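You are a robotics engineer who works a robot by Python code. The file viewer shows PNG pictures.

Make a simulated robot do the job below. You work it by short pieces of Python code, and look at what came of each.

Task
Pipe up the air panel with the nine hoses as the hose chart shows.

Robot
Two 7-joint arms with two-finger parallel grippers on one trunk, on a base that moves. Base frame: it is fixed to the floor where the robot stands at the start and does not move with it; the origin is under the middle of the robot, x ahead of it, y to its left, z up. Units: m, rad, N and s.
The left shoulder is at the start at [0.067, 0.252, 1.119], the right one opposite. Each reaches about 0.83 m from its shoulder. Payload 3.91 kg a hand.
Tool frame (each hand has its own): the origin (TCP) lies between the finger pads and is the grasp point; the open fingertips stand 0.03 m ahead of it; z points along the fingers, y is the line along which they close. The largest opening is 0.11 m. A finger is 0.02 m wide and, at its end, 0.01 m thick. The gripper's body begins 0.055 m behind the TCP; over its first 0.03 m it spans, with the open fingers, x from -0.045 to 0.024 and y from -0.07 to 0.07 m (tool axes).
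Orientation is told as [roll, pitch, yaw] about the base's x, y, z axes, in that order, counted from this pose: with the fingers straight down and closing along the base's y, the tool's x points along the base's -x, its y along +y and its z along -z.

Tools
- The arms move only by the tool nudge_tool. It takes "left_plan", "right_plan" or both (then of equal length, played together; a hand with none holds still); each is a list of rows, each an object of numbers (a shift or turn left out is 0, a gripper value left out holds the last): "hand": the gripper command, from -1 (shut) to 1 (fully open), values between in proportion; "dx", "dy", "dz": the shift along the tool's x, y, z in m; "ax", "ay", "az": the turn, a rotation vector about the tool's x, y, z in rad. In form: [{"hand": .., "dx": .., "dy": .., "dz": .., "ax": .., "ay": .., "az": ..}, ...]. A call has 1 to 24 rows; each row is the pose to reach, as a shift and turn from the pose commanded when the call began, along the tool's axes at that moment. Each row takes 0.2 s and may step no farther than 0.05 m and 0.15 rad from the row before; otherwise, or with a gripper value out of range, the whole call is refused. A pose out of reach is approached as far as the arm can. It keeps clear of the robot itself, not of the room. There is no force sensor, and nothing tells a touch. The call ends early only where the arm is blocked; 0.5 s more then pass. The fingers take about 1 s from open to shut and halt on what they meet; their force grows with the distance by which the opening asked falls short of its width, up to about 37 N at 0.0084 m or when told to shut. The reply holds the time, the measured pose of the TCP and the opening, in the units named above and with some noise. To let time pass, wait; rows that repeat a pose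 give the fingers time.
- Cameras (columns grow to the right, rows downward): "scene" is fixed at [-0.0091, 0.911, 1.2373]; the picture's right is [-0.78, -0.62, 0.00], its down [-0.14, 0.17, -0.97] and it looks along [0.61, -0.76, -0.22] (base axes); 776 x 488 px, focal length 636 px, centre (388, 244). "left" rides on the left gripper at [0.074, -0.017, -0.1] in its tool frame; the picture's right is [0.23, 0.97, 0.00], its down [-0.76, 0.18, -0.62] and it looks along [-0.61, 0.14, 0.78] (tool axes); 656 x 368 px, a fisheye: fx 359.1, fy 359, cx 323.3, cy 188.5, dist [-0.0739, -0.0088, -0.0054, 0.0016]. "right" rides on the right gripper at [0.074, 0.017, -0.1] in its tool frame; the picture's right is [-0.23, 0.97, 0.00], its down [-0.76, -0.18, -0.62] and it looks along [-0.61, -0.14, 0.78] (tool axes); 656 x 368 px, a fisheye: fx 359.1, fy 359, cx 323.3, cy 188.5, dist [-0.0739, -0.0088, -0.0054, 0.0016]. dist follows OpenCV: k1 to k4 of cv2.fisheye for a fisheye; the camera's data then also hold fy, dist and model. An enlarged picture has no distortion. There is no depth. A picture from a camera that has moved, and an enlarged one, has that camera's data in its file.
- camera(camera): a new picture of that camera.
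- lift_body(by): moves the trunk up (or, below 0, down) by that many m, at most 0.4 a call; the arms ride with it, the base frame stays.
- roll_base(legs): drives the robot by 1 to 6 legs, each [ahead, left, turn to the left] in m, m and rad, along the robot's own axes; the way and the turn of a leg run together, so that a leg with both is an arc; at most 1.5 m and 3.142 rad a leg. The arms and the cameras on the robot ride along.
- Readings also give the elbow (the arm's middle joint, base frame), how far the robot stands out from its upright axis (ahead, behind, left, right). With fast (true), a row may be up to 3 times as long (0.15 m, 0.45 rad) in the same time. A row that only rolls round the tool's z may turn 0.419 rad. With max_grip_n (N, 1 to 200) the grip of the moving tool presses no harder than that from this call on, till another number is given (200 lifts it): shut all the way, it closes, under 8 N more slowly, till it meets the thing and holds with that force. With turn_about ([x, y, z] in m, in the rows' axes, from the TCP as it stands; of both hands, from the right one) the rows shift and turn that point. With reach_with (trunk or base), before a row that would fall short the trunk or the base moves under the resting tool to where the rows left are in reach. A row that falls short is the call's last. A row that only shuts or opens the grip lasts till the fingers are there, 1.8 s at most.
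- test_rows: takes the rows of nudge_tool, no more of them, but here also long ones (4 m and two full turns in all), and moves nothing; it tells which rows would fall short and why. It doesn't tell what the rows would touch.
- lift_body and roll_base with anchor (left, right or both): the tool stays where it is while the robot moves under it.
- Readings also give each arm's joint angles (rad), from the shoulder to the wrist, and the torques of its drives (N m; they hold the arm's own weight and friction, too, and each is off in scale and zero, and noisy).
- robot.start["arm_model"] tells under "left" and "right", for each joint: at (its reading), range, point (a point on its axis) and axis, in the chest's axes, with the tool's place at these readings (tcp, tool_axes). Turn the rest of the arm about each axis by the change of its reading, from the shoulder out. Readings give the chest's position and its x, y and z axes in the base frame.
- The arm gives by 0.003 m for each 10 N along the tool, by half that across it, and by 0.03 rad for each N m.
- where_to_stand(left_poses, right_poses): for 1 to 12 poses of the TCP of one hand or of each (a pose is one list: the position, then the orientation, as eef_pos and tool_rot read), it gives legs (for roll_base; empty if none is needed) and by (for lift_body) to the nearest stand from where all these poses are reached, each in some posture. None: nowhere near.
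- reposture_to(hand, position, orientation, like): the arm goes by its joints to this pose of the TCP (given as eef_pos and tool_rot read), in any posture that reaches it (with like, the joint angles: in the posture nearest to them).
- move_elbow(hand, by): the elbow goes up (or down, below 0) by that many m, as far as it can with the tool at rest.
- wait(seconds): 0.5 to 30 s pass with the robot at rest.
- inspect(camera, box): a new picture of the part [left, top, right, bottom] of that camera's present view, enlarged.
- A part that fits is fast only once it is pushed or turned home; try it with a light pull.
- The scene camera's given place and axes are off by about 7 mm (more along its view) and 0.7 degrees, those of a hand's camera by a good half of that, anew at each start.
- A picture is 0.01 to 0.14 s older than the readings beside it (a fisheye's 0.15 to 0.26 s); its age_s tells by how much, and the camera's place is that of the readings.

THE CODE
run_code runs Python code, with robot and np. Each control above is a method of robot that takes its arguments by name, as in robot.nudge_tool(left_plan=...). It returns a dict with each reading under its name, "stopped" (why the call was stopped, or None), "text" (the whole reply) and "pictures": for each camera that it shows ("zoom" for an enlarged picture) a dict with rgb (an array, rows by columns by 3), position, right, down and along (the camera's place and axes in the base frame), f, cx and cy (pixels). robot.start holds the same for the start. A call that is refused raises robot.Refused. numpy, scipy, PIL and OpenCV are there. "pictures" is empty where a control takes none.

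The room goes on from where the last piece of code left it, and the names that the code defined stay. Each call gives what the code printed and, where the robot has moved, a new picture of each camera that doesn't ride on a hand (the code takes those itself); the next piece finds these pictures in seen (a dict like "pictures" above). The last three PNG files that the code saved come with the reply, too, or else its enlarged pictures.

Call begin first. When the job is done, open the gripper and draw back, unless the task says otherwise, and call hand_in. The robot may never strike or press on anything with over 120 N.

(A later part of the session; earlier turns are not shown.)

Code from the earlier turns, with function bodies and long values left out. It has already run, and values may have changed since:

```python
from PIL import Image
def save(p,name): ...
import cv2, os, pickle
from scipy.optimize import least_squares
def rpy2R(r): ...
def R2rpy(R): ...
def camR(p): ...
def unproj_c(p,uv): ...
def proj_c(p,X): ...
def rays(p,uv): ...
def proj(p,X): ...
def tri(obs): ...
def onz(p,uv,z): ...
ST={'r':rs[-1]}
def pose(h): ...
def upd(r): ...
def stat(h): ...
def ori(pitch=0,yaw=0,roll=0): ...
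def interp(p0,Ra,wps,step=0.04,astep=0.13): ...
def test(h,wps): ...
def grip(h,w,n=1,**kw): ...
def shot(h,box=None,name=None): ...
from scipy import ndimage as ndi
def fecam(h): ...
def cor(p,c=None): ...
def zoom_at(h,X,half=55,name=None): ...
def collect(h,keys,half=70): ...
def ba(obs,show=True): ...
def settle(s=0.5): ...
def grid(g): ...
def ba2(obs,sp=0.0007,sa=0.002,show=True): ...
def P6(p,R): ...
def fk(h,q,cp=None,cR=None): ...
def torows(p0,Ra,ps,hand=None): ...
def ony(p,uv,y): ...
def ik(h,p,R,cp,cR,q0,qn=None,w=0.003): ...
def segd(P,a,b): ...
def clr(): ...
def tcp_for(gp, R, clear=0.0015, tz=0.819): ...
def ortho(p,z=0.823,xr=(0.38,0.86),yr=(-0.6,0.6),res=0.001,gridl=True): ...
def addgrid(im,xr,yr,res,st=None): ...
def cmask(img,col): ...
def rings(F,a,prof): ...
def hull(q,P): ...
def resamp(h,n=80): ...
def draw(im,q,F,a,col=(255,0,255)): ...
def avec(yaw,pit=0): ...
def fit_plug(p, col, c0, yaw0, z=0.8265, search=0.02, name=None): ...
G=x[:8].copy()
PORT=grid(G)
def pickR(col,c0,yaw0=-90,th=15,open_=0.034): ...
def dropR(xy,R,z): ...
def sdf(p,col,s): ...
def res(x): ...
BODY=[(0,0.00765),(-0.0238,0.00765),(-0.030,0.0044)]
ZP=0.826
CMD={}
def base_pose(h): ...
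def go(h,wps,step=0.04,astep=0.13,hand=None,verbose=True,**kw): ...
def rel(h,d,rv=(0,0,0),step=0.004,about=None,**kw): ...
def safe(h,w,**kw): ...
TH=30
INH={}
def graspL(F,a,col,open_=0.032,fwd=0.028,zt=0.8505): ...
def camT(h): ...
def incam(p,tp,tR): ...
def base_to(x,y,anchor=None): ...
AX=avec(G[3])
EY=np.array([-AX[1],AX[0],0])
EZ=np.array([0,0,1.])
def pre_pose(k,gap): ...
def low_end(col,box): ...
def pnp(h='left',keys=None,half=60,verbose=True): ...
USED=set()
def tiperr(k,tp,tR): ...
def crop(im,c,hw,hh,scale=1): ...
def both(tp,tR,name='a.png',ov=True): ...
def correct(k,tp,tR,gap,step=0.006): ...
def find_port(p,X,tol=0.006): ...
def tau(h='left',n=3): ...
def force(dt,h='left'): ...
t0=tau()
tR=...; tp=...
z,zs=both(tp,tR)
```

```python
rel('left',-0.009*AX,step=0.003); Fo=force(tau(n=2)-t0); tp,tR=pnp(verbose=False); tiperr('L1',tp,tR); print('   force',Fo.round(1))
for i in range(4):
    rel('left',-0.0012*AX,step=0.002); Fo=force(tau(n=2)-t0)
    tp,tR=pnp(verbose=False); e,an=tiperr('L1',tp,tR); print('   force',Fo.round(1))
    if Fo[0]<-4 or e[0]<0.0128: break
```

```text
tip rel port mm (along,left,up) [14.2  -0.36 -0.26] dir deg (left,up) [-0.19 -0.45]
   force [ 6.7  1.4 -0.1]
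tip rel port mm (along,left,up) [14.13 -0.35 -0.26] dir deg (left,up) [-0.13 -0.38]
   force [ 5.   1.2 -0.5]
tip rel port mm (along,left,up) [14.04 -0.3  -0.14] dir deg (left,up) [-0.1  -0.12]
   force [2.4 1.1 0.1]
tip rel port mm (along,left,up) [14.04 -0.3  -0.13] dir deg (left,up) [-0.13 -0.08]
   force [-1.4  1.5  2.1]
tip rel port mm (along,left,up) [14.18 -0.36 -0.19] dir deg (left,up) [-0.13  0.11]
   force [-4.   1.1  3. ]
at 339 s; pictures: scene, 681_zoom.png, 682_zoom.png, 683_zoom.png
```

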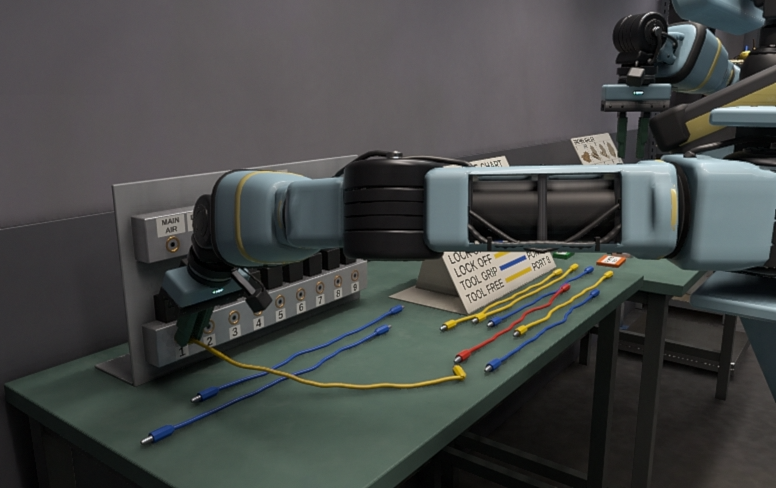

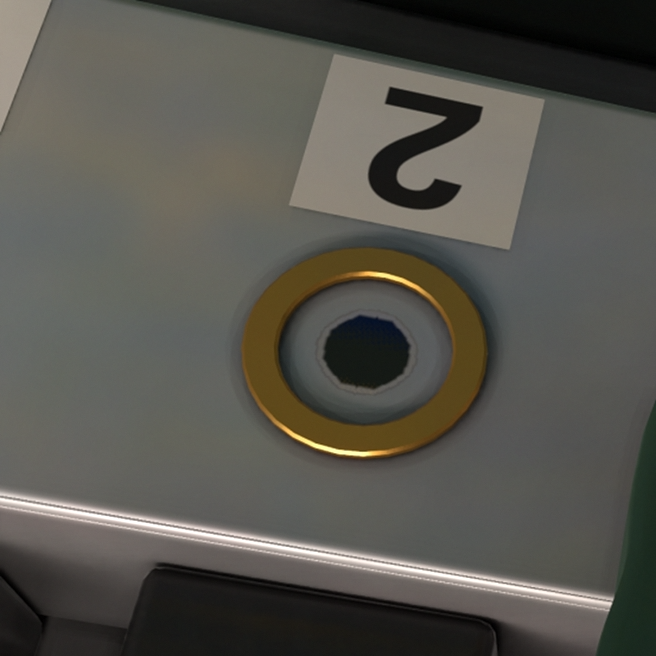

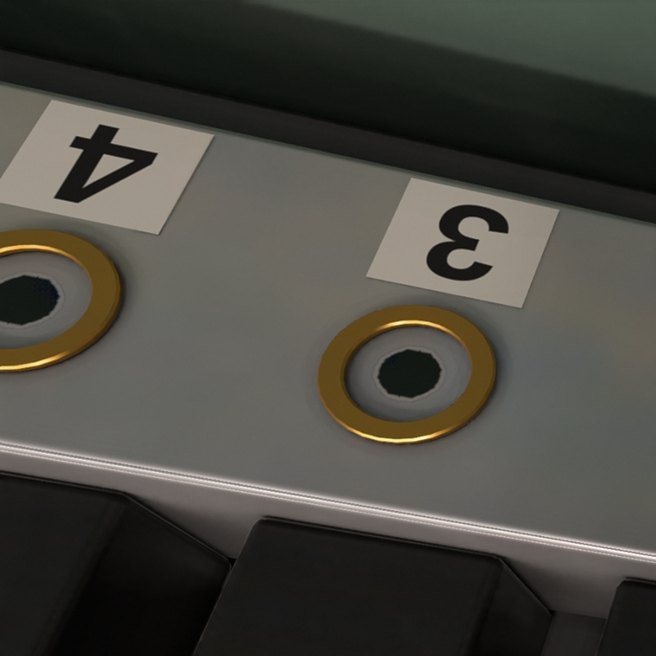

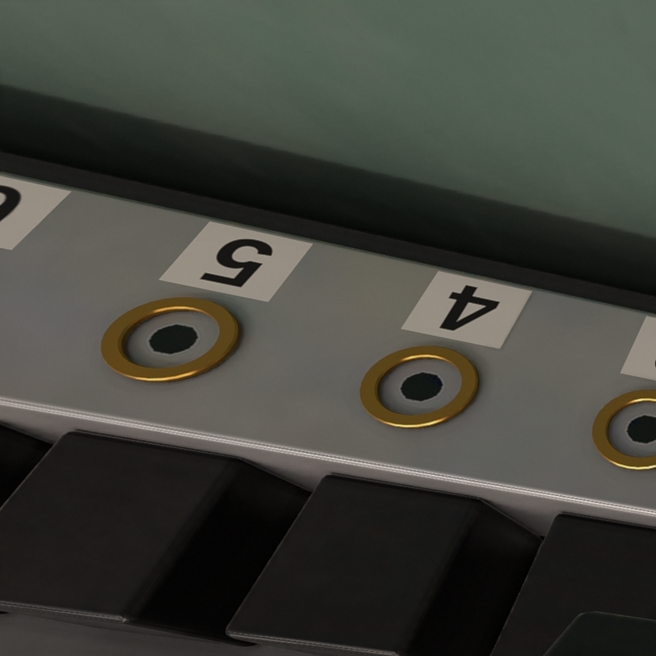

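```python
def release(k,name='a.png'):
    grip('left',0.028); USED.add(k)
    p,R=CMD['left']; go('left',[(p-0.012*AX+0.022*EZ,R),(p-0.05*AX+0.06*EZ,R)],step=0.015,verbose=False); settle()
    zs=zoom_at('scene',PORT[k]-0.01*AX,40,name)
rel('left',0.0018*AX); release('L1')
pl=shot('left',name='l.png')
```

```text
at 342 s; pictures: scene, a.png, l.png
```

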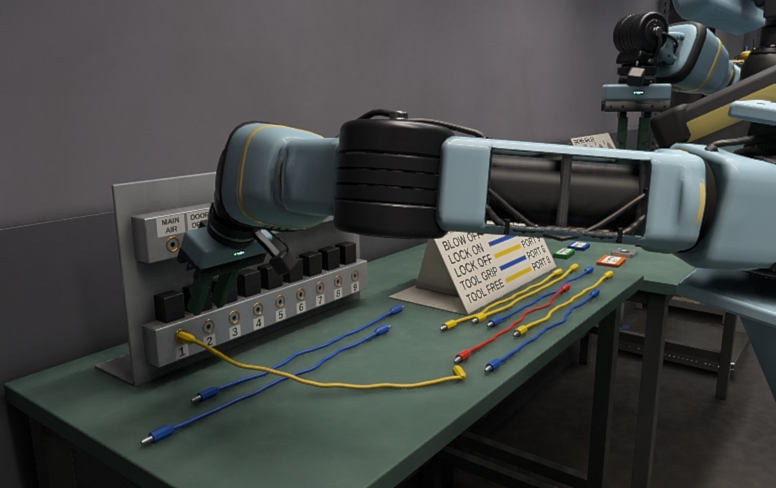

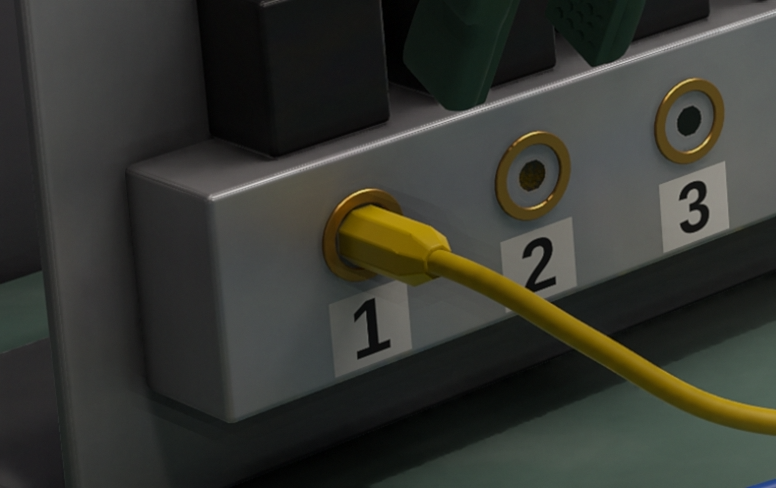

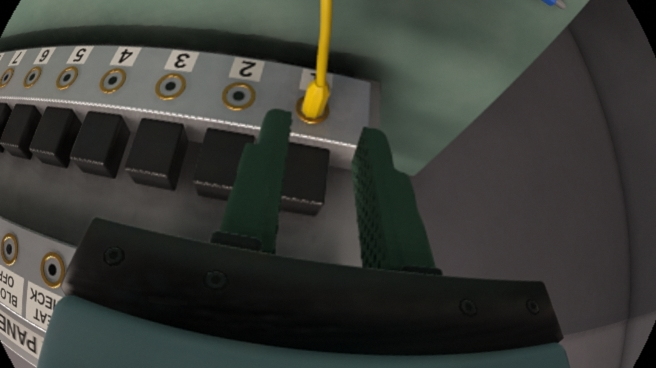

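```python
def look(col,c0,yaw0,th=10,name='a.png',via=[],zh=0.915):
    R=ori(-th,yaw0); a0=avec(np.radians(yaw0)); T=np.array([c0[0],c0[1],zh])+a0*0.0
    if not safe('left',via+[(T,R)],verbose=False): return None,None
    settle(0.6); z=zoom_at('left',np.array([c0[0],c0[1],ZP]),85); LAST['z']=z
    return fit_plug(z,col,c0,np.radians(yaw0),z=ZP,name=name)
LAST={}
F,a=look('r',(0.505,0.085),90,via=[((0.62,0.33,1.0),ori(-20,30))])
pl=shot('left',name='l.png')
```

```text
plug centre [0.5058 0.0914] yaw 93.1 rms mm 0.23
at 346 s; pictures: scene, a.png, l.png
```

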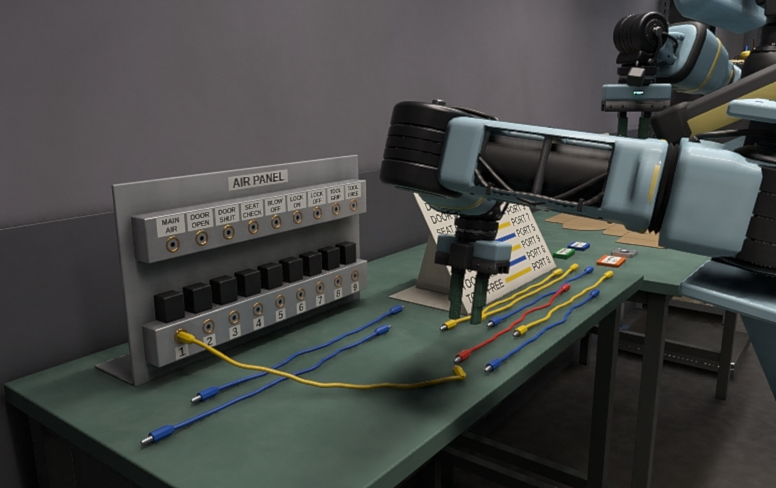

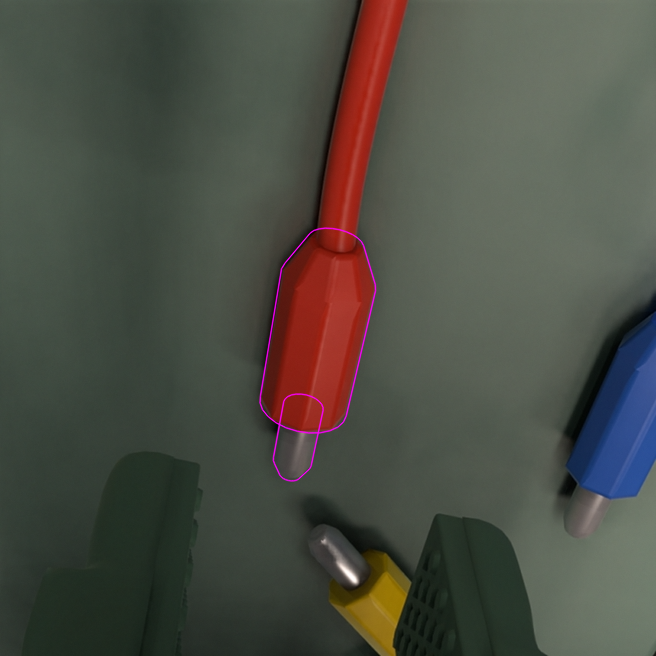

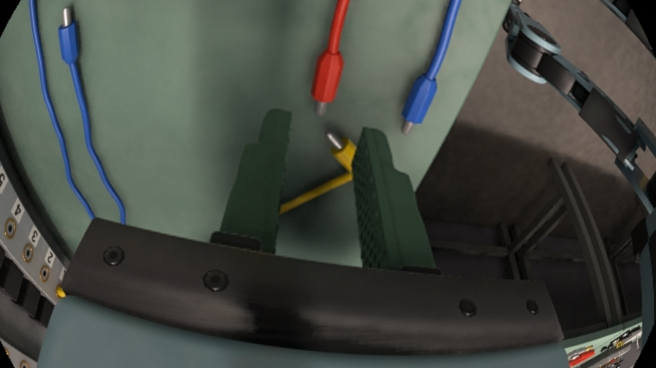

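```python
def graspL(F,a,col,open_=0.03,fwd=0.027,zt=0.8502):
    yaw=np.degrees(np.arctan2(a[1],a[0])); R=ori(-TH,yaw); T=F-a*fwd; T[2]=zt
    if abs(ST['r']['left_gripper_width']-open_)>0.0035: grip('left',open_)
    if not safe('left',[(T+[0,0,0.025],R)],step=0.025,verbose=False): return False
    if not go('left',[(T,R)],step=0.009,verbose=False): return False
    w=grip('left',0,max_grip_n=200); settle(); print('width',ST['r']['left_gripper_width']); stat('left')
    INH.update(F=ori(-TH).T@np.array([fwd+0.0005,0,-0.025]),a=ori(-TH).T@np.array([1.,0,0]),col=col); return 0.011<ST['r']['left_gripper_width']<0.015
print(ori(-30)@INH['F'])
if graspL(F,a,'r'):
    p,R=CMD['left']; T,Rp=pre_pose('L2',0.035)
    w=[(p+[0,0,0.035],R),((0.535,0.17,0.90),ori(-30,70)),((0.60,0.28,0.91),ori(-30,50)),((0.66,0.345,0.915),ori(-30,25)),(T,Rp)]
    if safe('left',w,step=0.02,astep=0.07):
        settle(); tp,tR=pnp(); e,an=tiperr('L2',tp,tR); z,zs=both(tp,tR)
```

```text
[ 0.0285 -0.     -0.0249]
width 0.0132
left pos [0.5089 0.0771 0.8507] rpy deg [ -0.1 -30.1  93.5] w 0.0132 q [ 2.08  0.01 -2.02  1.37 -1.53  1.66 -0.18] elb [0.416 0.245 1.14 ]
left pos [0.7186 0.3621 0.9127] rpy deg [ -0.1 -29.9   1.9] w 0.0132 q [ 2.23  0.7  -2.1   1.26 -1.63  0.79 -2.46] elb [0.352 0.466 1.17 ]
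pnp ['L3', 'L4', 'L5', 'L6'] corr mm [ 0.7 -0.1  0.5] mrad [ 0.8 -0.4 -0.3] rms mrad 0.12
tip rel port mm (along,left,up) [-35.4    0.5   -0.88] dir deg (left,up) [ 0.17 -0.15]
at 356 s; pictures: scene, a.png
```

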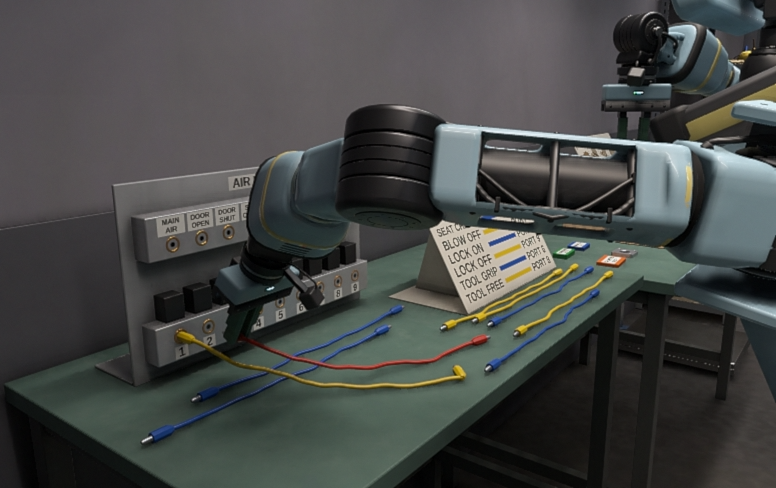

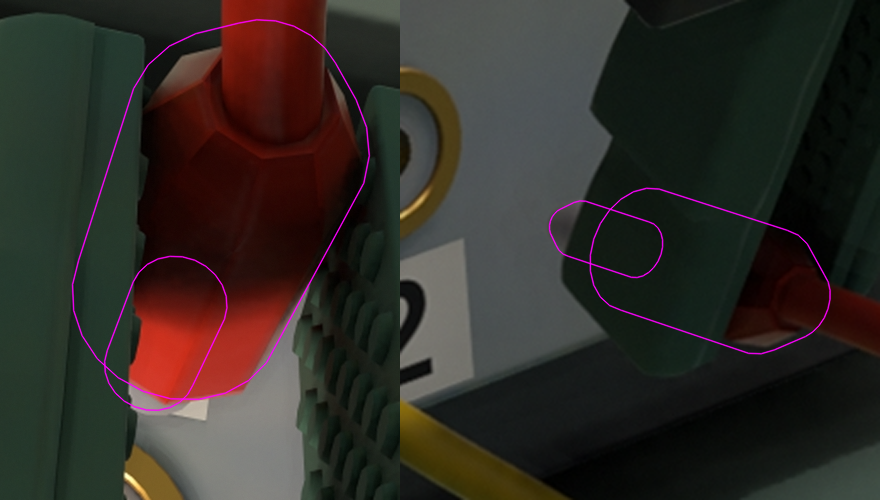

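```python
import io,contextlib
def quiet(f,*a,**k):
    with contextlib.redirect_stdout(io.StringIO()): return f(*a,**k)
def meas(k):
    tp,tR=pnp(verbose=False); e,an=quiet(tiperr,k,tp,tR); return tp,tR,e,an
def insert(k,tp,tR):
    quiet(correct,k,tp,tR,0.006)
    for i in range(3):
        tp,tR=pnp(verbose=(i==0)); e,an=tiperr(k,tp,tR)
        if np.hypot(e[1],e[2])<0.0007: break
        quiet(correct,k,tp,tR,0.005-0.001*i)
    both(tp,tR,'a.png')
    if np.hypot(e[1],e[2])>0.0013: print('not aligned'); return False
    rel('left',(-0.0015-e[0])*AX-0.6*e[1]*EY-0.6*e[2]*EZ); t0=tau(n=3); LAST['t0']=t0
    log=[]; last=None; home=False
    for d in [0.004,0.004,0.004]+[0.002]*10:
        r=rel('left',d*AX,step=0.002); Fo=force(tau(n=2)-t0); tp,tR,e,an=meas(k)
        log.append('%.1f/%.0fN'%(e[0]*1000,Fo[0]))
        if r['stopped']: break
        if e[0]<0.006 and Fo[0]>9: log.append('BLOCKED EARLY'); break
        if Fo[0]>17 and e[0]>0.0122: home=True; break
        if Fo[0]>26: break
    print('push',' '.join(log),'lat',(e[1:]*1000).round(1),Fo.round(1)); d0=e[0]
    rel('left',-min(0.009,max(0,(Fo[0]-4)/2000))*AX,step=0.003)
    if not home: print('NOT HOME'); both(tp,tR,'b.png'); return False
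    log=[]
    for i in range(6):
        rel('left',-0.0015*AX,step=0.002); Fo=force(tau(n=2)-t0); tp,tR,e,an=meas(k); log.append('%.1f/%.0fN'%(e[0]*1000,Fo[0]))
        if Fo[0]<-3.5 or e[0]<d0-0.0012: break
    print('pull',' '.join(log)); rel('left',0.0018*AX)
    return e[0]>d0-0.0012
ok=insert('L2',tp,tR); print(ok)
if ok: release('L2','b.png')
```

```text
pnp ['L3', 'L4', 'L5', 'L6'] corr mm [ 0.3  0.6 -0.6] mrad [ 0.6  0.2 -0.9] rms mrad 0.10
tip rel port mm (along,left,up) [-6.01  0.32 -0.68] dir deg (left,up) [ 0.2  -0.13]
tip rel port mm (along,left,up) [-4.54  0.24  0.32] dir deg (left,up) [ 0.21 -0.13]
push 2.2/-0N 4.9/3N 8.4/3N 9.2/5N 9.9/7N 10.7/9N 14.2/7N 14.8/10N 14.8/14N 14.9/19N lat [-0.3 -0.7] [18.5  1.8  0.3]
pull 14.8/2N 14.7/-2N 14.6/-5N
True
at 385 s; pictures: scene, a.png, b.png
```

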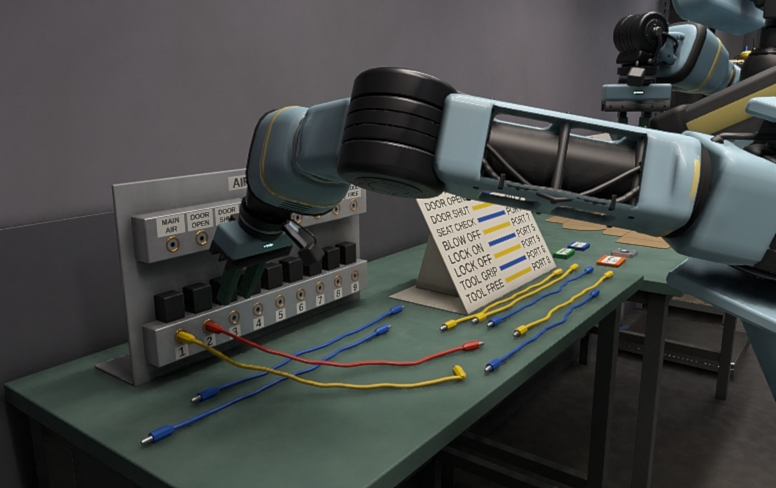

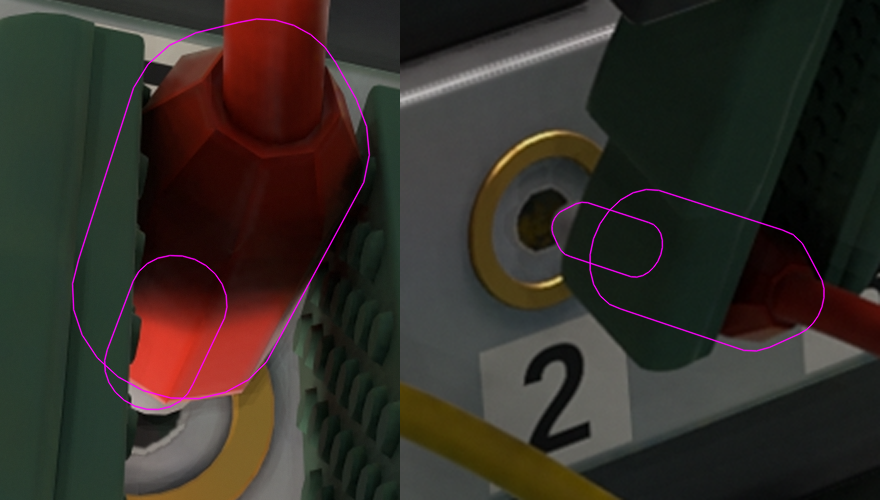

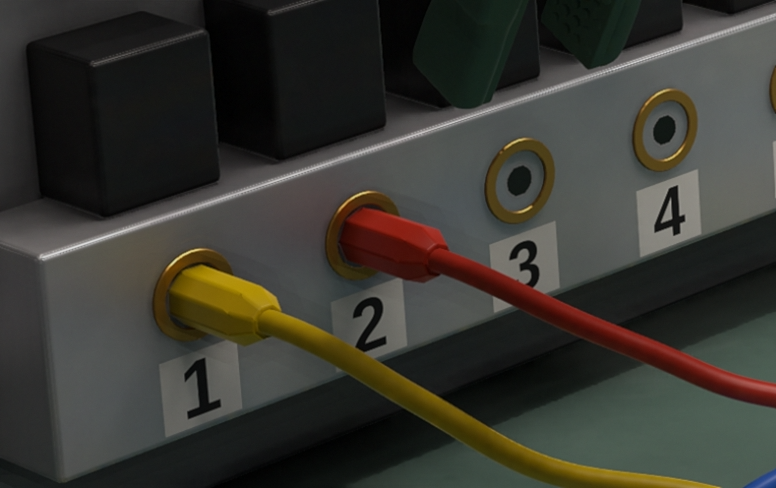

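```python
go('left',[((0.58,0.30,1.08),ori(-20,30))])
p,R=pose('left'); q0=np.array(ST['r']['left_joint angles']); qf=q0.copy(); qf[4]+=np.pi; qf[5]*=-1; qf[6]+=np.pi
print(qf,fk('left',qf)[0],p)
r=upd(robot.reposture_to(hand='left',position=[float(a) for a in p],orientation=[float(a) for a in R2rpy(R)],like=[float(a) for a in qf])); CMD.clear(); stat('left')
F,a=look('b',(0.455,0.09),90)
```

```text
left pos [0.5786 0.2997 1.0791] rpy deg [ -0.1 -20.1  29.9] w 0.0279 q [ 2.65  0.77 -2.03  1.75 -1.5   1.42 -1.72] elb [0.3   0.484 1.27 ]
[ 2.651   0.77   -2.033   1.747   1.6406 -1.424   1.4186] [0.5787 0.3012 1.0787] [0.5786 0.2997 1.0791]
left pos [0.5785 0.2994 1.0798] rpy deg [  0.1 -20.2  30. ] w 0.0279 q [ 2.61  0.78 -1.98  1.75  1.61 -1.46  1.43] elb [0.302 0.483 1.265]
plug centre [0.449  0.0936] yaw 91.7 rms mm 0.17
at 396 s; pictures: scene, a.png
```

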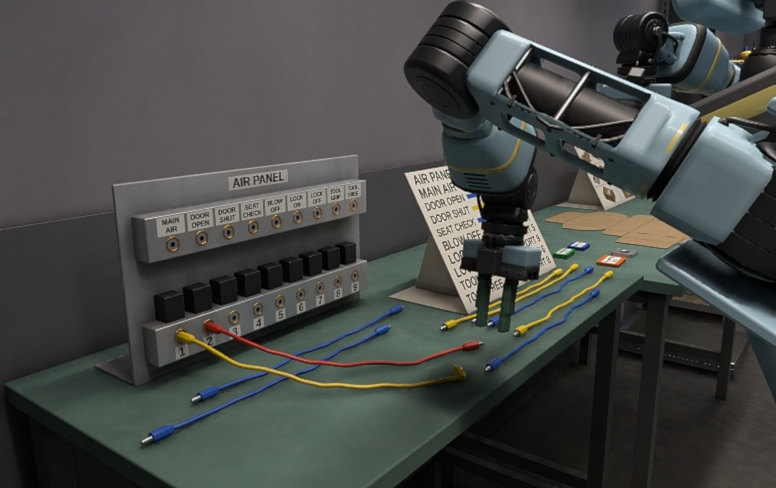

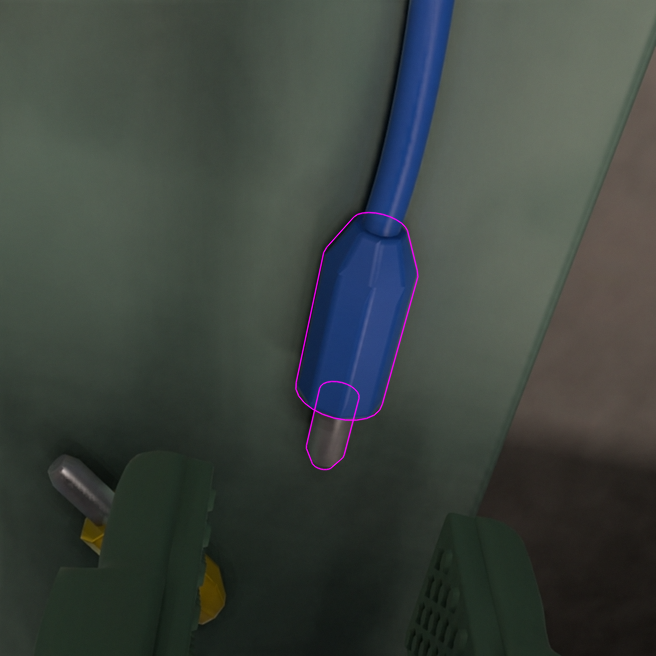

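```python
stat('left'); base_to(0.06,-0.08,'left'); stat('left')
if graspL(F,a,'b'):
    p,R=CMD['left']; T,Rp=pre_pose('L3',0.035)
    w=[(p+[0,0,0.045],R),((0.52,0.14,0.92),ori(-30,60)),((0.60,0.22,0.92),ori(-30,50)),((0.665,0.29,0.915),ori(-30,25)),(T,Rp)]
    if safe('left',w,step=0.02,astep=0.07):
        settle(); tp,tR=pnp(); e,an=tiperr('L3',tp,tR); z,zs=both(tp,tR)
```

```text
left pos [0.4543 0.0895 0.915 ] rpy deg [-0.1 -9.7 89.8] w 0.0279 q [ 2.52  0.17 -2.21  1.86  1.91 -1.12  2.99] elb [0.386 0.304 1.27 ]
base [0.0564, -0.0839, -0.006]
left pos [0.4532 0.0882 0.9152] rpy deg [-0.1 -9.6 90. ] w 0.0279 q [ 2.65  0.42 -2.38  2.17  1.79 -1.02  3.02] elb [0.394 0.287 1.297]
left hand would fall short: row 1 (row 1: joint 3, 7 at its end (1 is at the shoulder); short by 0.022 m and 0.175 rad; another posture of the arm reaches the last pose; with reach_with the robot looks for a place from which the rows are in reach)
at 399 s; pictures: scene
```

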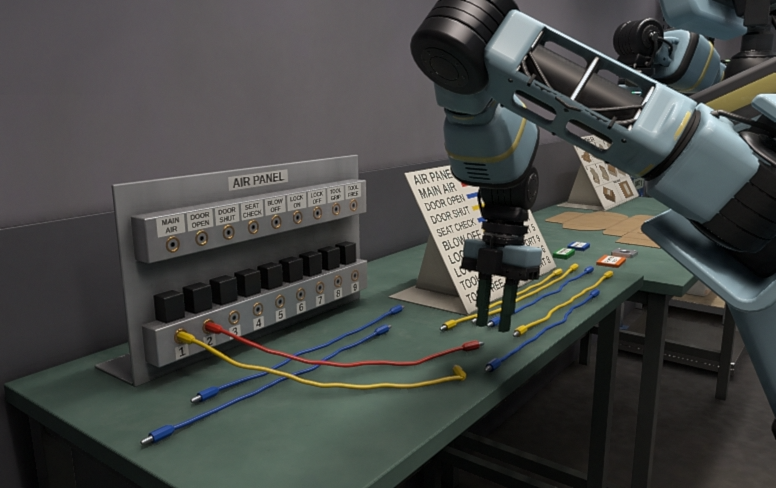

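```python
def flip(to,like3=None):
    p,R=pose('left'); q0=np.array(ST['r']['left_joint angles']); qf=q0.copy()
    if (q0[5]<0)!=to:
        qf[4]+=np.pi if qf[4]<0 else -np.pi; qf[5]*=-1; qf[6]+=np.pi if qf[6]<0 else -np.pi
    if like3 is not None: qf[:3]=like3
    r=upd(robot.reposture_to(hand='left',position=[float(a) for a in p],orientation=[float(a) for a in R2rpy(R)],like=[float(a) for a in qf])); CMD.clear(); stat('left')
go('left',[((0.50,0.16,1.0),ori(-15,60)),((0.58,0.25,1.08),ori(-20,30))]); flip(False,[2.55,0.8,-1.8])
base_to(0.05,-0.03)
F,a=look('b',(0.449,0.0936),91)
if graspL(F,a,'b'):
    p,R=CMD['left']; T,Rp=pre_pose('L3',0.035)
    w=[(p+[0,0,0.045],R),((0.52,0.14,0.92),ori(-30,60)),((0.60,0.22,0.92),ori(-30,50)),((0.665,0.29,0.915),ori(-30,25)),(T,Rp)]
    if safe('left',w,step=0.02,astep=0.07):
        settle(); tp,tR=pnp(); e,an=tiperr('L3',tp,tR); z,zs=both(tp,tR)
```

```text
left pos [0.5805 0.2491 1.0798] rpy deg [  0.  -20.2  29.8] w 0.0279 q [ 2.65  0.97 -1.98  1.9   1.57 -1.5   1.39] elb [0.3   0.43  1.247]
left pos [0.5803 0.2483 1.0799] rpy deg [  0.  -20.3  29.5] w 0.0279 q [ 2.5   1.   -1.79  1.9  -1.63  1.59 -1.76] elb [0.308 0.434 1.224]
base [0.0489, -0.0249, 0.005]
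plug centre [0.4511 0.0918] yaw 91.8 rms mm 0.20
width 0.0132
left pos [0.4512 0.0765 0.851 ] rpy deg [  0.1 -30.2  91.8] w 0.0132 q [ 2.09  0.18 -2.02  1.82 -1.57  1.66  0.09] elb [0.443 0.259 1.144]
left pos [0.7216 0.3112 0.9134] rpy deg [ -0.1 -30.    1.9] w 0.0132 q [ 2.21  0.78 -2.05  1.42 -1.77  0.83 -2.33] elb [0.362 0.444 1.172]
pnp ['L4', 'L5', 'L6', 'L7'] corr mm [-0.2  0.1 -0.5] mrad [-0.4  0.3 -0.6] rms mrad 0.18
tip rel port mm (along,left,up) [-34.79  -0.18  -0.91] dir deg (left,up) [0.17 0.15]
at 423 s; pictures: scene, a.png
```

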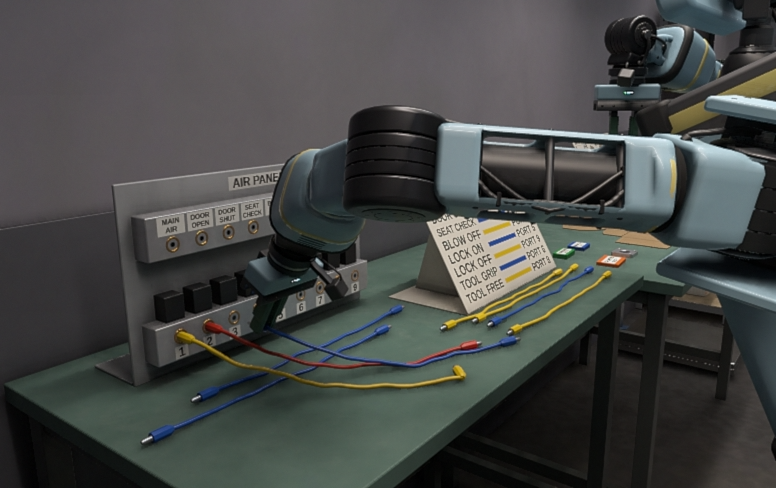

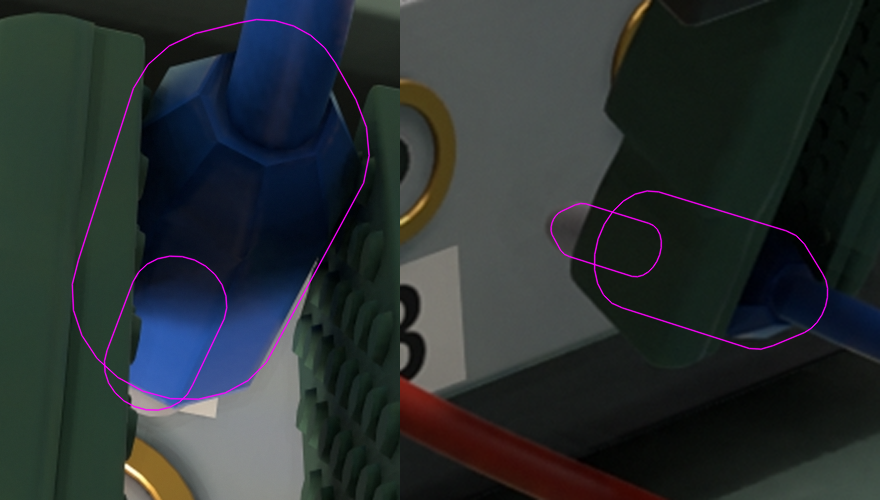

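```python
ok=insert('L3',tp,tR); print(ok)
if ok: release('L3','b.png')
os.remove('a.png') if ok else None
```

```text
pnp ['L4', 'L5', 'L6', 'L7'] corr mm [-0.4 -0.5  0. ] mrad [ 0.7  0.1 -0.3] rms mrad 0.11
tip rel port mm (along,left,up) [-6.83 -0.34  0.11] dir deg (left,up) [0.26 0.07]
push 2.4/2N 5.9/2N 7.8/6N 8.9/9N 9.7/10N 12.7/8N 13.4/9N 13.5/12N 13.5/18N lat [-0.2 -0.3] [17.9  2.3  1.4]
pull 13.5/1N 13.5/-1N 13.5/-5N
True
at 449 s; pictures: scene, b.png
```

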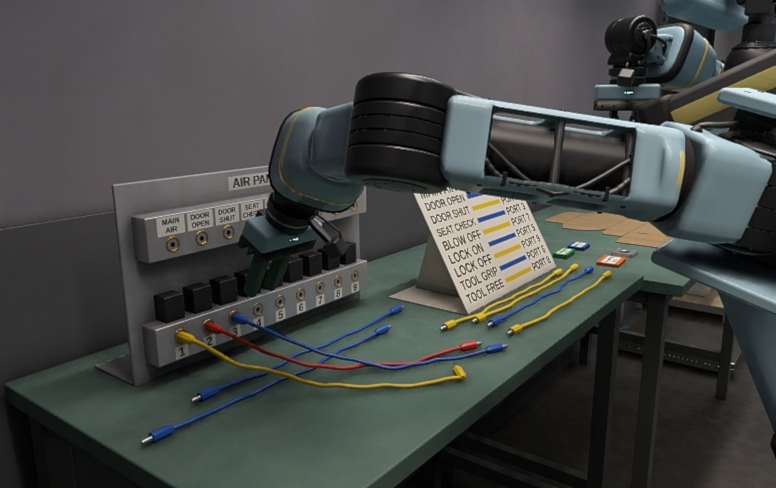

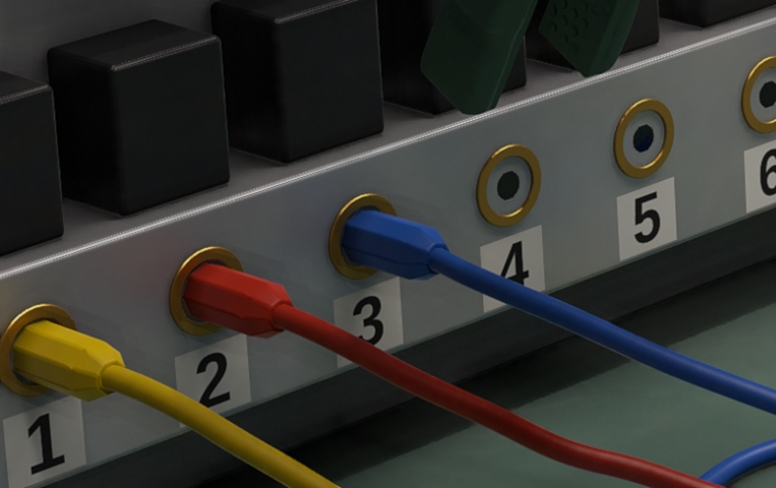

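```python
go('left',[((0.60,0.25,1.08),ori(-20,0))]); flip(True)
base_to(0.09,-0.10)
F,a=look('b',(0.675,0.075),-90,via=[((0.64,0.12,1.02),ori(-15,-60))]); stat('left')
```

```text
left pos [0.5995 0.2499 1.0798] rpy deg [  0.1 -20.   -0.2] w 0.0282 q [ 2.59  0.87 -1.98  1.82 -1.49  1.31 -2.24] elb [0.316 0.465 1.259]
left pos [0.5985 0.2506 1.0793] rpy deg [  0.2 -20.1  -0.2] w 0.0282 q [ 2.58  0.88 -1.97  1.83  1.64 -1.31  0.9 ] elb [0.315 0.468 1.264]
base [0.0893, -0.1019, 0.006]
plug centre [0.6818 0.0891] yaw -89.8 rms mm 0.39
left pos [0.6741 0.0756 0.9154] rpy deg [  0.2 -10.2 -90.1] w 0.0282 q [ 2.13  0.57 -1.87  1.42  1.83 -1.22 -0.79] elb [0.447 0.305 1.169]
at 461 s; pictures: scene, a.png
```

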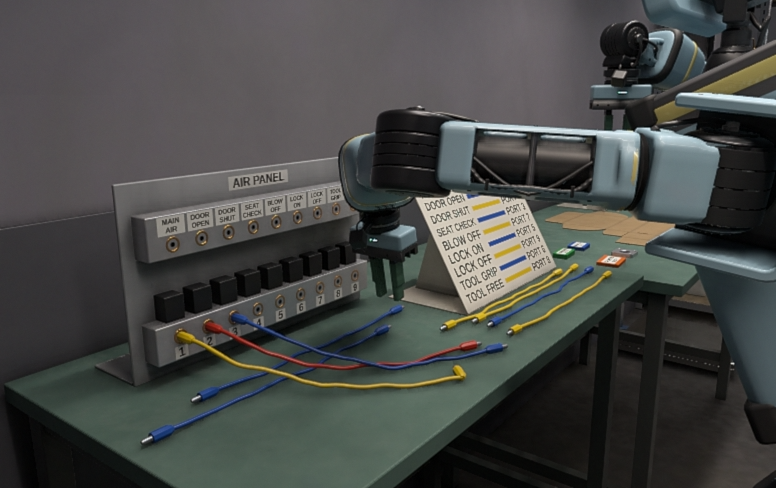

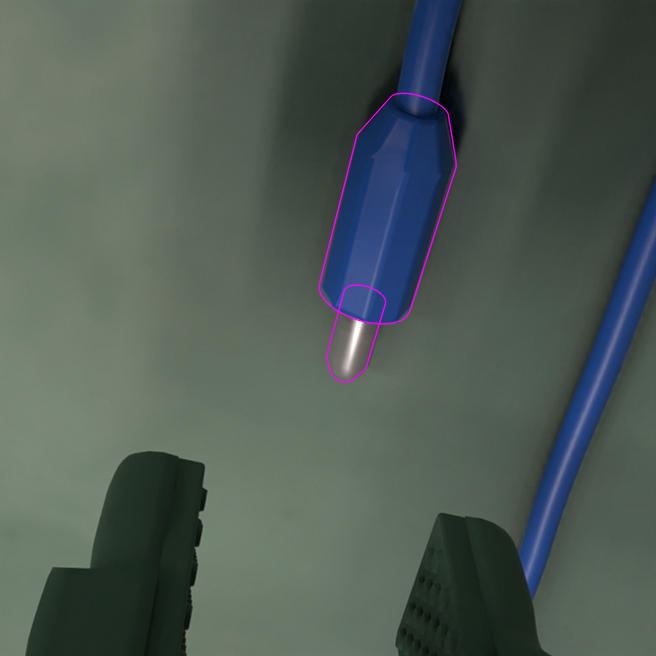

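```python
def fit2(F,a,col,views=None,name='a.png',zprior=0.003):
    views=views or [LAST['z'],zoom_at('scene',F,40)]; V=[]
    for p in views:
        q=cor(p); s=q['f']/((F-q['position'])@q['along']); V.append((q,s,sdf(p,col,s)))
    def res(x):
        a=avec(x[3],x[4]); F=x[:3]+0.013*a; out=[]
        for q,s,sd in V:
            pts=resamp(hull(q,rings(F,a,BODY))); d=ndi.map_coordinates(sd,[pts[:,1]-.5,pts[:,0]-.5],order=1,mode='nearest')
            front=(q['position']-F)@a>0
            ex=proj(q,np.array([F-a*t for t in(0.031,0.034,0.037,0.04)]+([F+a*t for t in (0.003,0.006,0.009)] if front else [])))
            out+=list(d*np.clip((np.linalg.norm(pts[:,None]-ex[None],axis=2).min(1)/s-0.0035)/0.001,0,1)/0.0003)
        return np.array(out+[(x[2]-ZP)/zprior])
    c=F-0.013*a; best=None
    for dz,pt in((0,0),(0.004,0.15),(0.004,-0.15)):
        d=c-V[0][0]['position']; c1=c+d*dz/d[2]
        so=least_squares(res,np.r_[c1,np.arctan2(a[1],a[0]),pt],x_scale=[.001]*3+[.05]*2,loss='soft_l1')
        if best is None or so.cost<best.cost: best=so
    x=best.x; a=avec(x[3],x[4]); F=x[:3]+0.013*a
    print('3D centre',x[:3],'yaw %.1f pitch %.1f rms %.2f'%(np.degrees(x[3]),np.degrees(x[4]),0.3*np.sqrt(np.mean(best.fun**2))))
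    ims=[]
    for (q,s,sd),p in zip(V,views):
        hh=int(0.033*s); c=np.round(proj(q,F-0.007*a)[0]); k=400/(2*hh); im=cv2.resize(crop(np.array(p['rgb']),c,hh,hh),(400,400),interpolation=cv2.INTER_CUBIC)
        ims.append(draw(im,dict(q,f=q['f']*k,cx=(q['cx']-c[0]+hh)*k,cy=(q['cy']-c[1]+hh)*k),F,a))
    Image.fromarray(np.hstack(ims)).save(name); return F,a
F,a=fit2(F,a,'b')
```

```text
3D centre [0.6819 0.0878 0.8245] yaw -90.3 pitch 2.7 rms 0.88
at 461 s; pictures: a.png
```

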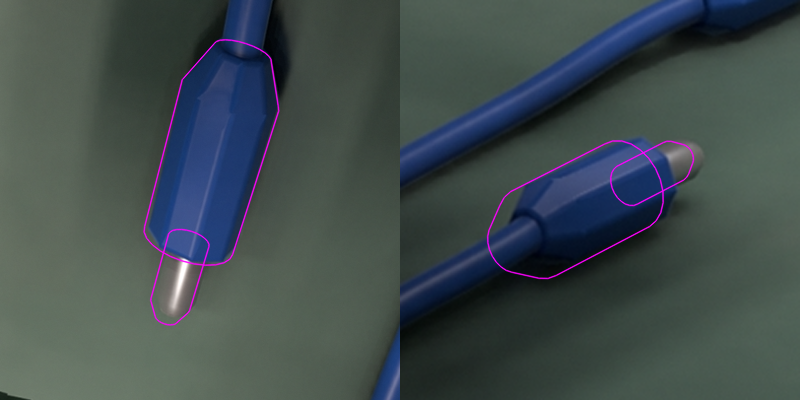

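```python
for i in range(3):
    rel('left',(0,0,0.002*(-1)**i)); settle(0.6)
    p=shot('left'); q=cor(p); cp,cR_=camT('left'); R1=camR(q)@cR_.T
    z=zoom_at('left',F,85); LAST['z']=z; F1,a1=fit_plug(z,'b',F[:2]-0.013*a[:2],np.radians(-90),z=ZP)
    print(q['position']-R1@cp,pose('left')[0],fk('left',ST['r']['left_joint angles'])[0],CMD['left'][0])
save(p,'l.png')
F,a=fit2(F1,a1,'b')
```

```text
plug centre [0.6811 0.0889] yaw -89.7 rms mm 0.34
[0.6743 0.0756 0.9191] [0.6743 0.0737 0.9187] [0.6737 0.0725 0.918 ] [0.675 0.075 0.917]
plug centre [0.6816 0.0878] yaw -89.9 rms mm 0.35
[0.6745 0.0744 0.9166] [0.675  0.0745 0.9157] [0.6743 0.0735 0.9159] [0.675 0.075 0.915]
plug centre [0.6805 0.0895] yaw -89.7 rms mm 0.36
[0.6738 0.0758 0.9183] [0.6737 0.074  0.9193] [0.6736 0.0735 0.9176] [0.675 0.075 0.917]
3D centre [0.6805 0.0887 0.8253] yaw -90.7 pitch 3.3 rms 0.75
at 465 s; pictures: scene, l.png, a.png
```

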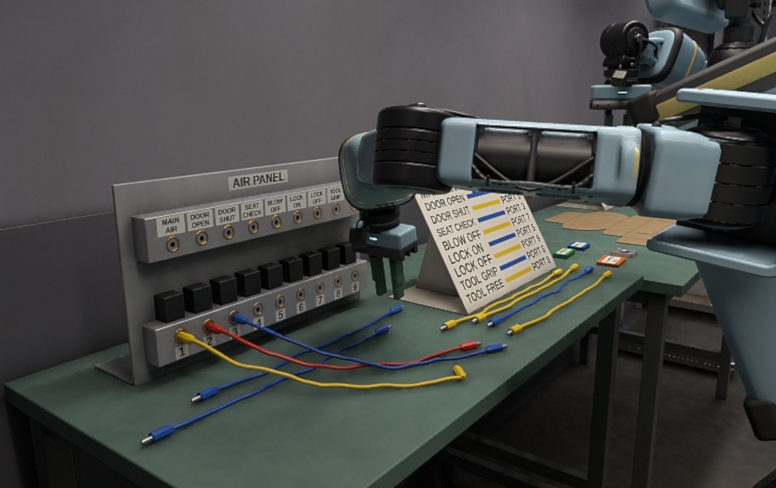

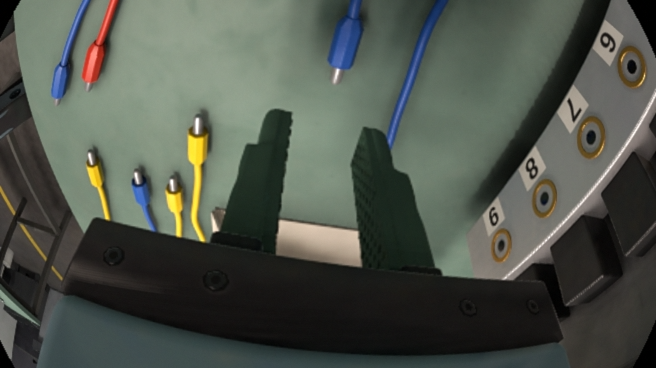

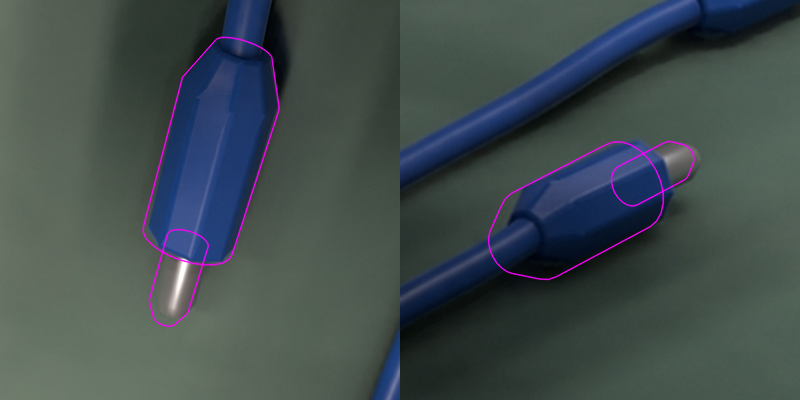

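```python
def fit2(F,a,col,views=None,name='a.png',zprior=0.003):
    views=views or [LAST['z'],zoom_at('scene',F,40)]; V=[]
    for p in views:
        q=cor(p); s=q['f']/((F-q['position'])@q['along']); V.append((q,s,sdf(p,col,s)))
    off=lambda q,x:(q['right']*x[5] if q['cam']=='scene' else 0)
    def res(x):
        a=avec(x[3],x[4]); out=[]
        for q,s,sd in V:
            F=x[:3]+0.013*a+off(q,x)
            pts=resamp(hull(q,rings(F,a,BODY))); d=ndi.map_coordinates(sd,[pts[:,1]-.5,pts[:,0]-.5],order=1,mode='nearest')
            front=(q['position']-F)@a>0
            ex=proj(q,np.array([F-a*t for t in(0.031,0.034,0.037,0.04)]+([F+a*t for t in (0.003,0.006,0.009)] if front else [])))
            out+=list(d*np.clip((np.linalg.norm(pts[:,None]-ex[None],axis=2).min(1)/s-0.0035)/0.001,0,1)/0.0003)
        return np.array(out+[(x[2]-ZP)/zprior,x[5]/0.002])
    c=F-0.013*a; best=None
    for dz,pt in((0,0),(0.004,0.15),(0.004,-0.15)):
        d=c-V[0][0]['position']; c1=c+d*dz/d[2]
        so=least_squares(res,np.r_[c1,np.arctan2(a[1],a[0]),pt,0],x_scale=[.001]*3+[.05]*2+[.001],loss='soft_l1')
        if best is None or so.cost<best.cost: best=so
    x=best.x; a=avec(x[3],x[4]); F=x[:3]+0.013*a
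    print('3D centre',x[:3],'yaw %.1f pitch %.1f off %.1f rms %.2f'%(np.degrees(x[3]),np.degrees(x[4]),x[5]*1000,0.3*np.sqrt(np.mean(best.fun**2))))
    ims=[]
    for (q,s,sd),p in zip(V,views):
        hh=int(0.033*s); c=np.round(proj(q,F-0.007*a)[0]); k=400/(2*hh); im=cv2.resize(crop(np.array(p['rgb']),c,hh,hh),(400,400),interpolation=cv2.INTER_CUBIC)
        ims.append(draw(im,dict(q,f=q['f']*k,cx=(q['cx']-c[0]+hh)*k,cy=(q['cy']-c[1]+hh)*k),F+off(q,x),a))
    Image.fromarray(np.hstack(ims)).save(name); return F,a
F,a=fit2(F1,a1,'b')
```

```text
3D centre [0.6805 0.0898 0.8266] yaw -89.6 pitch 1.0 off 2.5 rms 0.44
at 465 s; pictures: a.png
```

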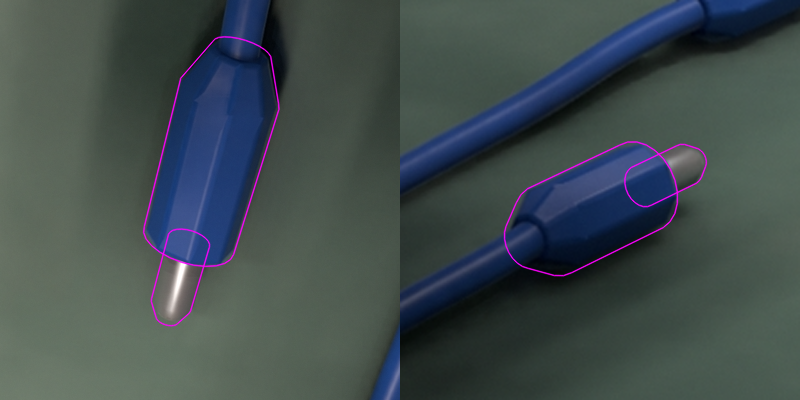

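```python
if graspL(F1,a1,'b'):
    p,R=CMD['left']
    w=[(p+[0,-0.005,0.02],R),((0.66,0.03,0.885),ori(-30,-100)),((0.605,-0.04,0.94),ori(-30,-105)),((0.56,-0.11,1.02),ori(-30,-100))]
    safe('left',w,step=0.012,astep=0.07); settle()
    shot('scene',[100,250,520,470],'a.png')
```

```text
width 0.0132
left pos [0.6781 0.1031 0.8511] rpy deg [ -0.1 -30.1 -89.8] w 0.0132 q [ 1.88  0.7  -1.74  1.3   2.04 -1.03 -1.17] elb [0.42  0.343 1.102]
left pos [ 0.5605 -0.1103  1.0199] rpy deg [  -0.1  -29.8 -100.1] w 0.0132 q [ 2.21  0.45 -1.69  1.74  1.99 -1.04 -0.55] elb [0.461 0.271 1.201]
at 474 s; pictures: scene, a.png
```

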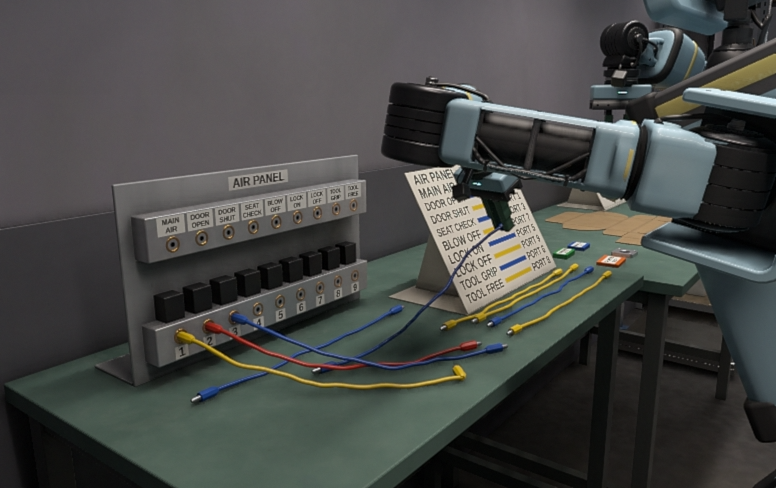

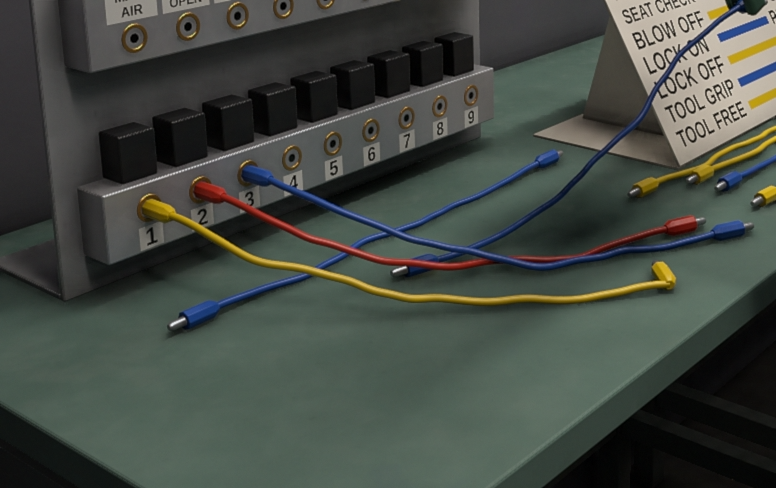

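```python
w=[((0.555,-0.17,1.07),ori(-30,-95)),((0.57,-0.14,1.15),ori(-32,-90))]
w2=[((0.60,-0.06,1.24),ori(-38,-80)),((0.63,0.02,1.32),ori(-42,-60)),((0.63,0.05,1.33),ori(-42,0)),((0.60,0.05,1.32),ori(-44,45))]
print(test('left',w+w2))
safe('left',w,step=0.012,astep=0.07); settle(); shot('scene',[100,250,520,470],'a.png')
```

```text
every row is in reach
left pos [ 0.5704 -0.1405  1.1512] rpy deg [ -0.1 -31.9 -90.1] w 0.0132 q [ 2.43  0.36 -1.6   1.6   2.14 -1.15 -0.35] elb [0.449 0.24  1.268]
at 479 s; pictures: scene, a.png
```

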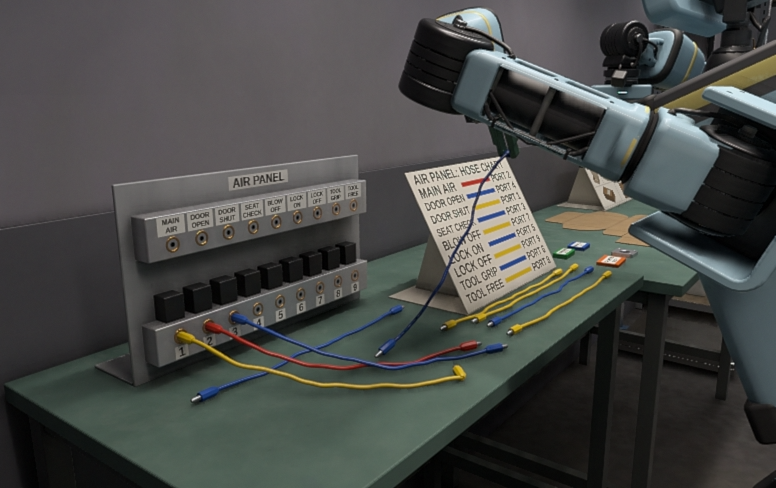

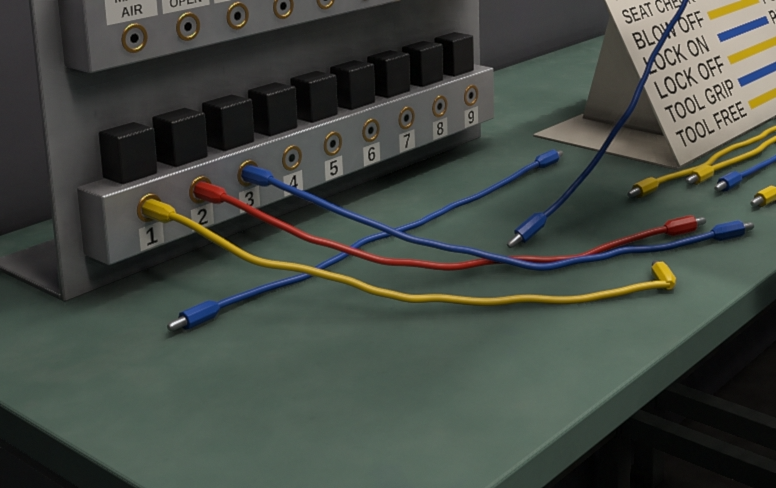

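```python
w2=[((0.60,-0.04,1.24),ori(-38,-80)),((0.62,0.05,1.32),ori(-42,-65)),((0.60,0.12,1.335),ori(-42,-45))]
safe('left',w2,step=0.015,astep=0.06)
base_to(0.03,0.10); stat('left')
safe('left',[((0.50,0.47,1.32),ori(-42,-45))],step=0.012); settle(10)
shot('scene',[100,250,520,470],'a.png')
```

```text
left pos [0.6002 0.1207 1.3351] rpy deg [ -0.3 -41.9 -44.9] w 0.0132 q [ 2.65  0.87 -1.41  1.59  1.98 -1.45  0.1 ] elb [0.341 0.386 1.291]
base [0.0332, 0.1021, -0.01]
left pos [0.5455 0.3203 1.3347] rpy deg [ -0.4 -41.8 -45.4] w 0.0132 q [ 2.65  0.88 -1.41  1.59  1.98 -1.45  0.1 ] elb [0.289 0.589 1.289]
left pos [0.4992 0.4706 1.3207] rpy deg [ -0.3 -41.8 -45. ] w 0.0132 q [ 2.62  1.2  -1.33  1.6   2.04 -1.63 -0.15] elb [0.216 0.651 1.237]
at 501 s; pictures: scene, a.png
```

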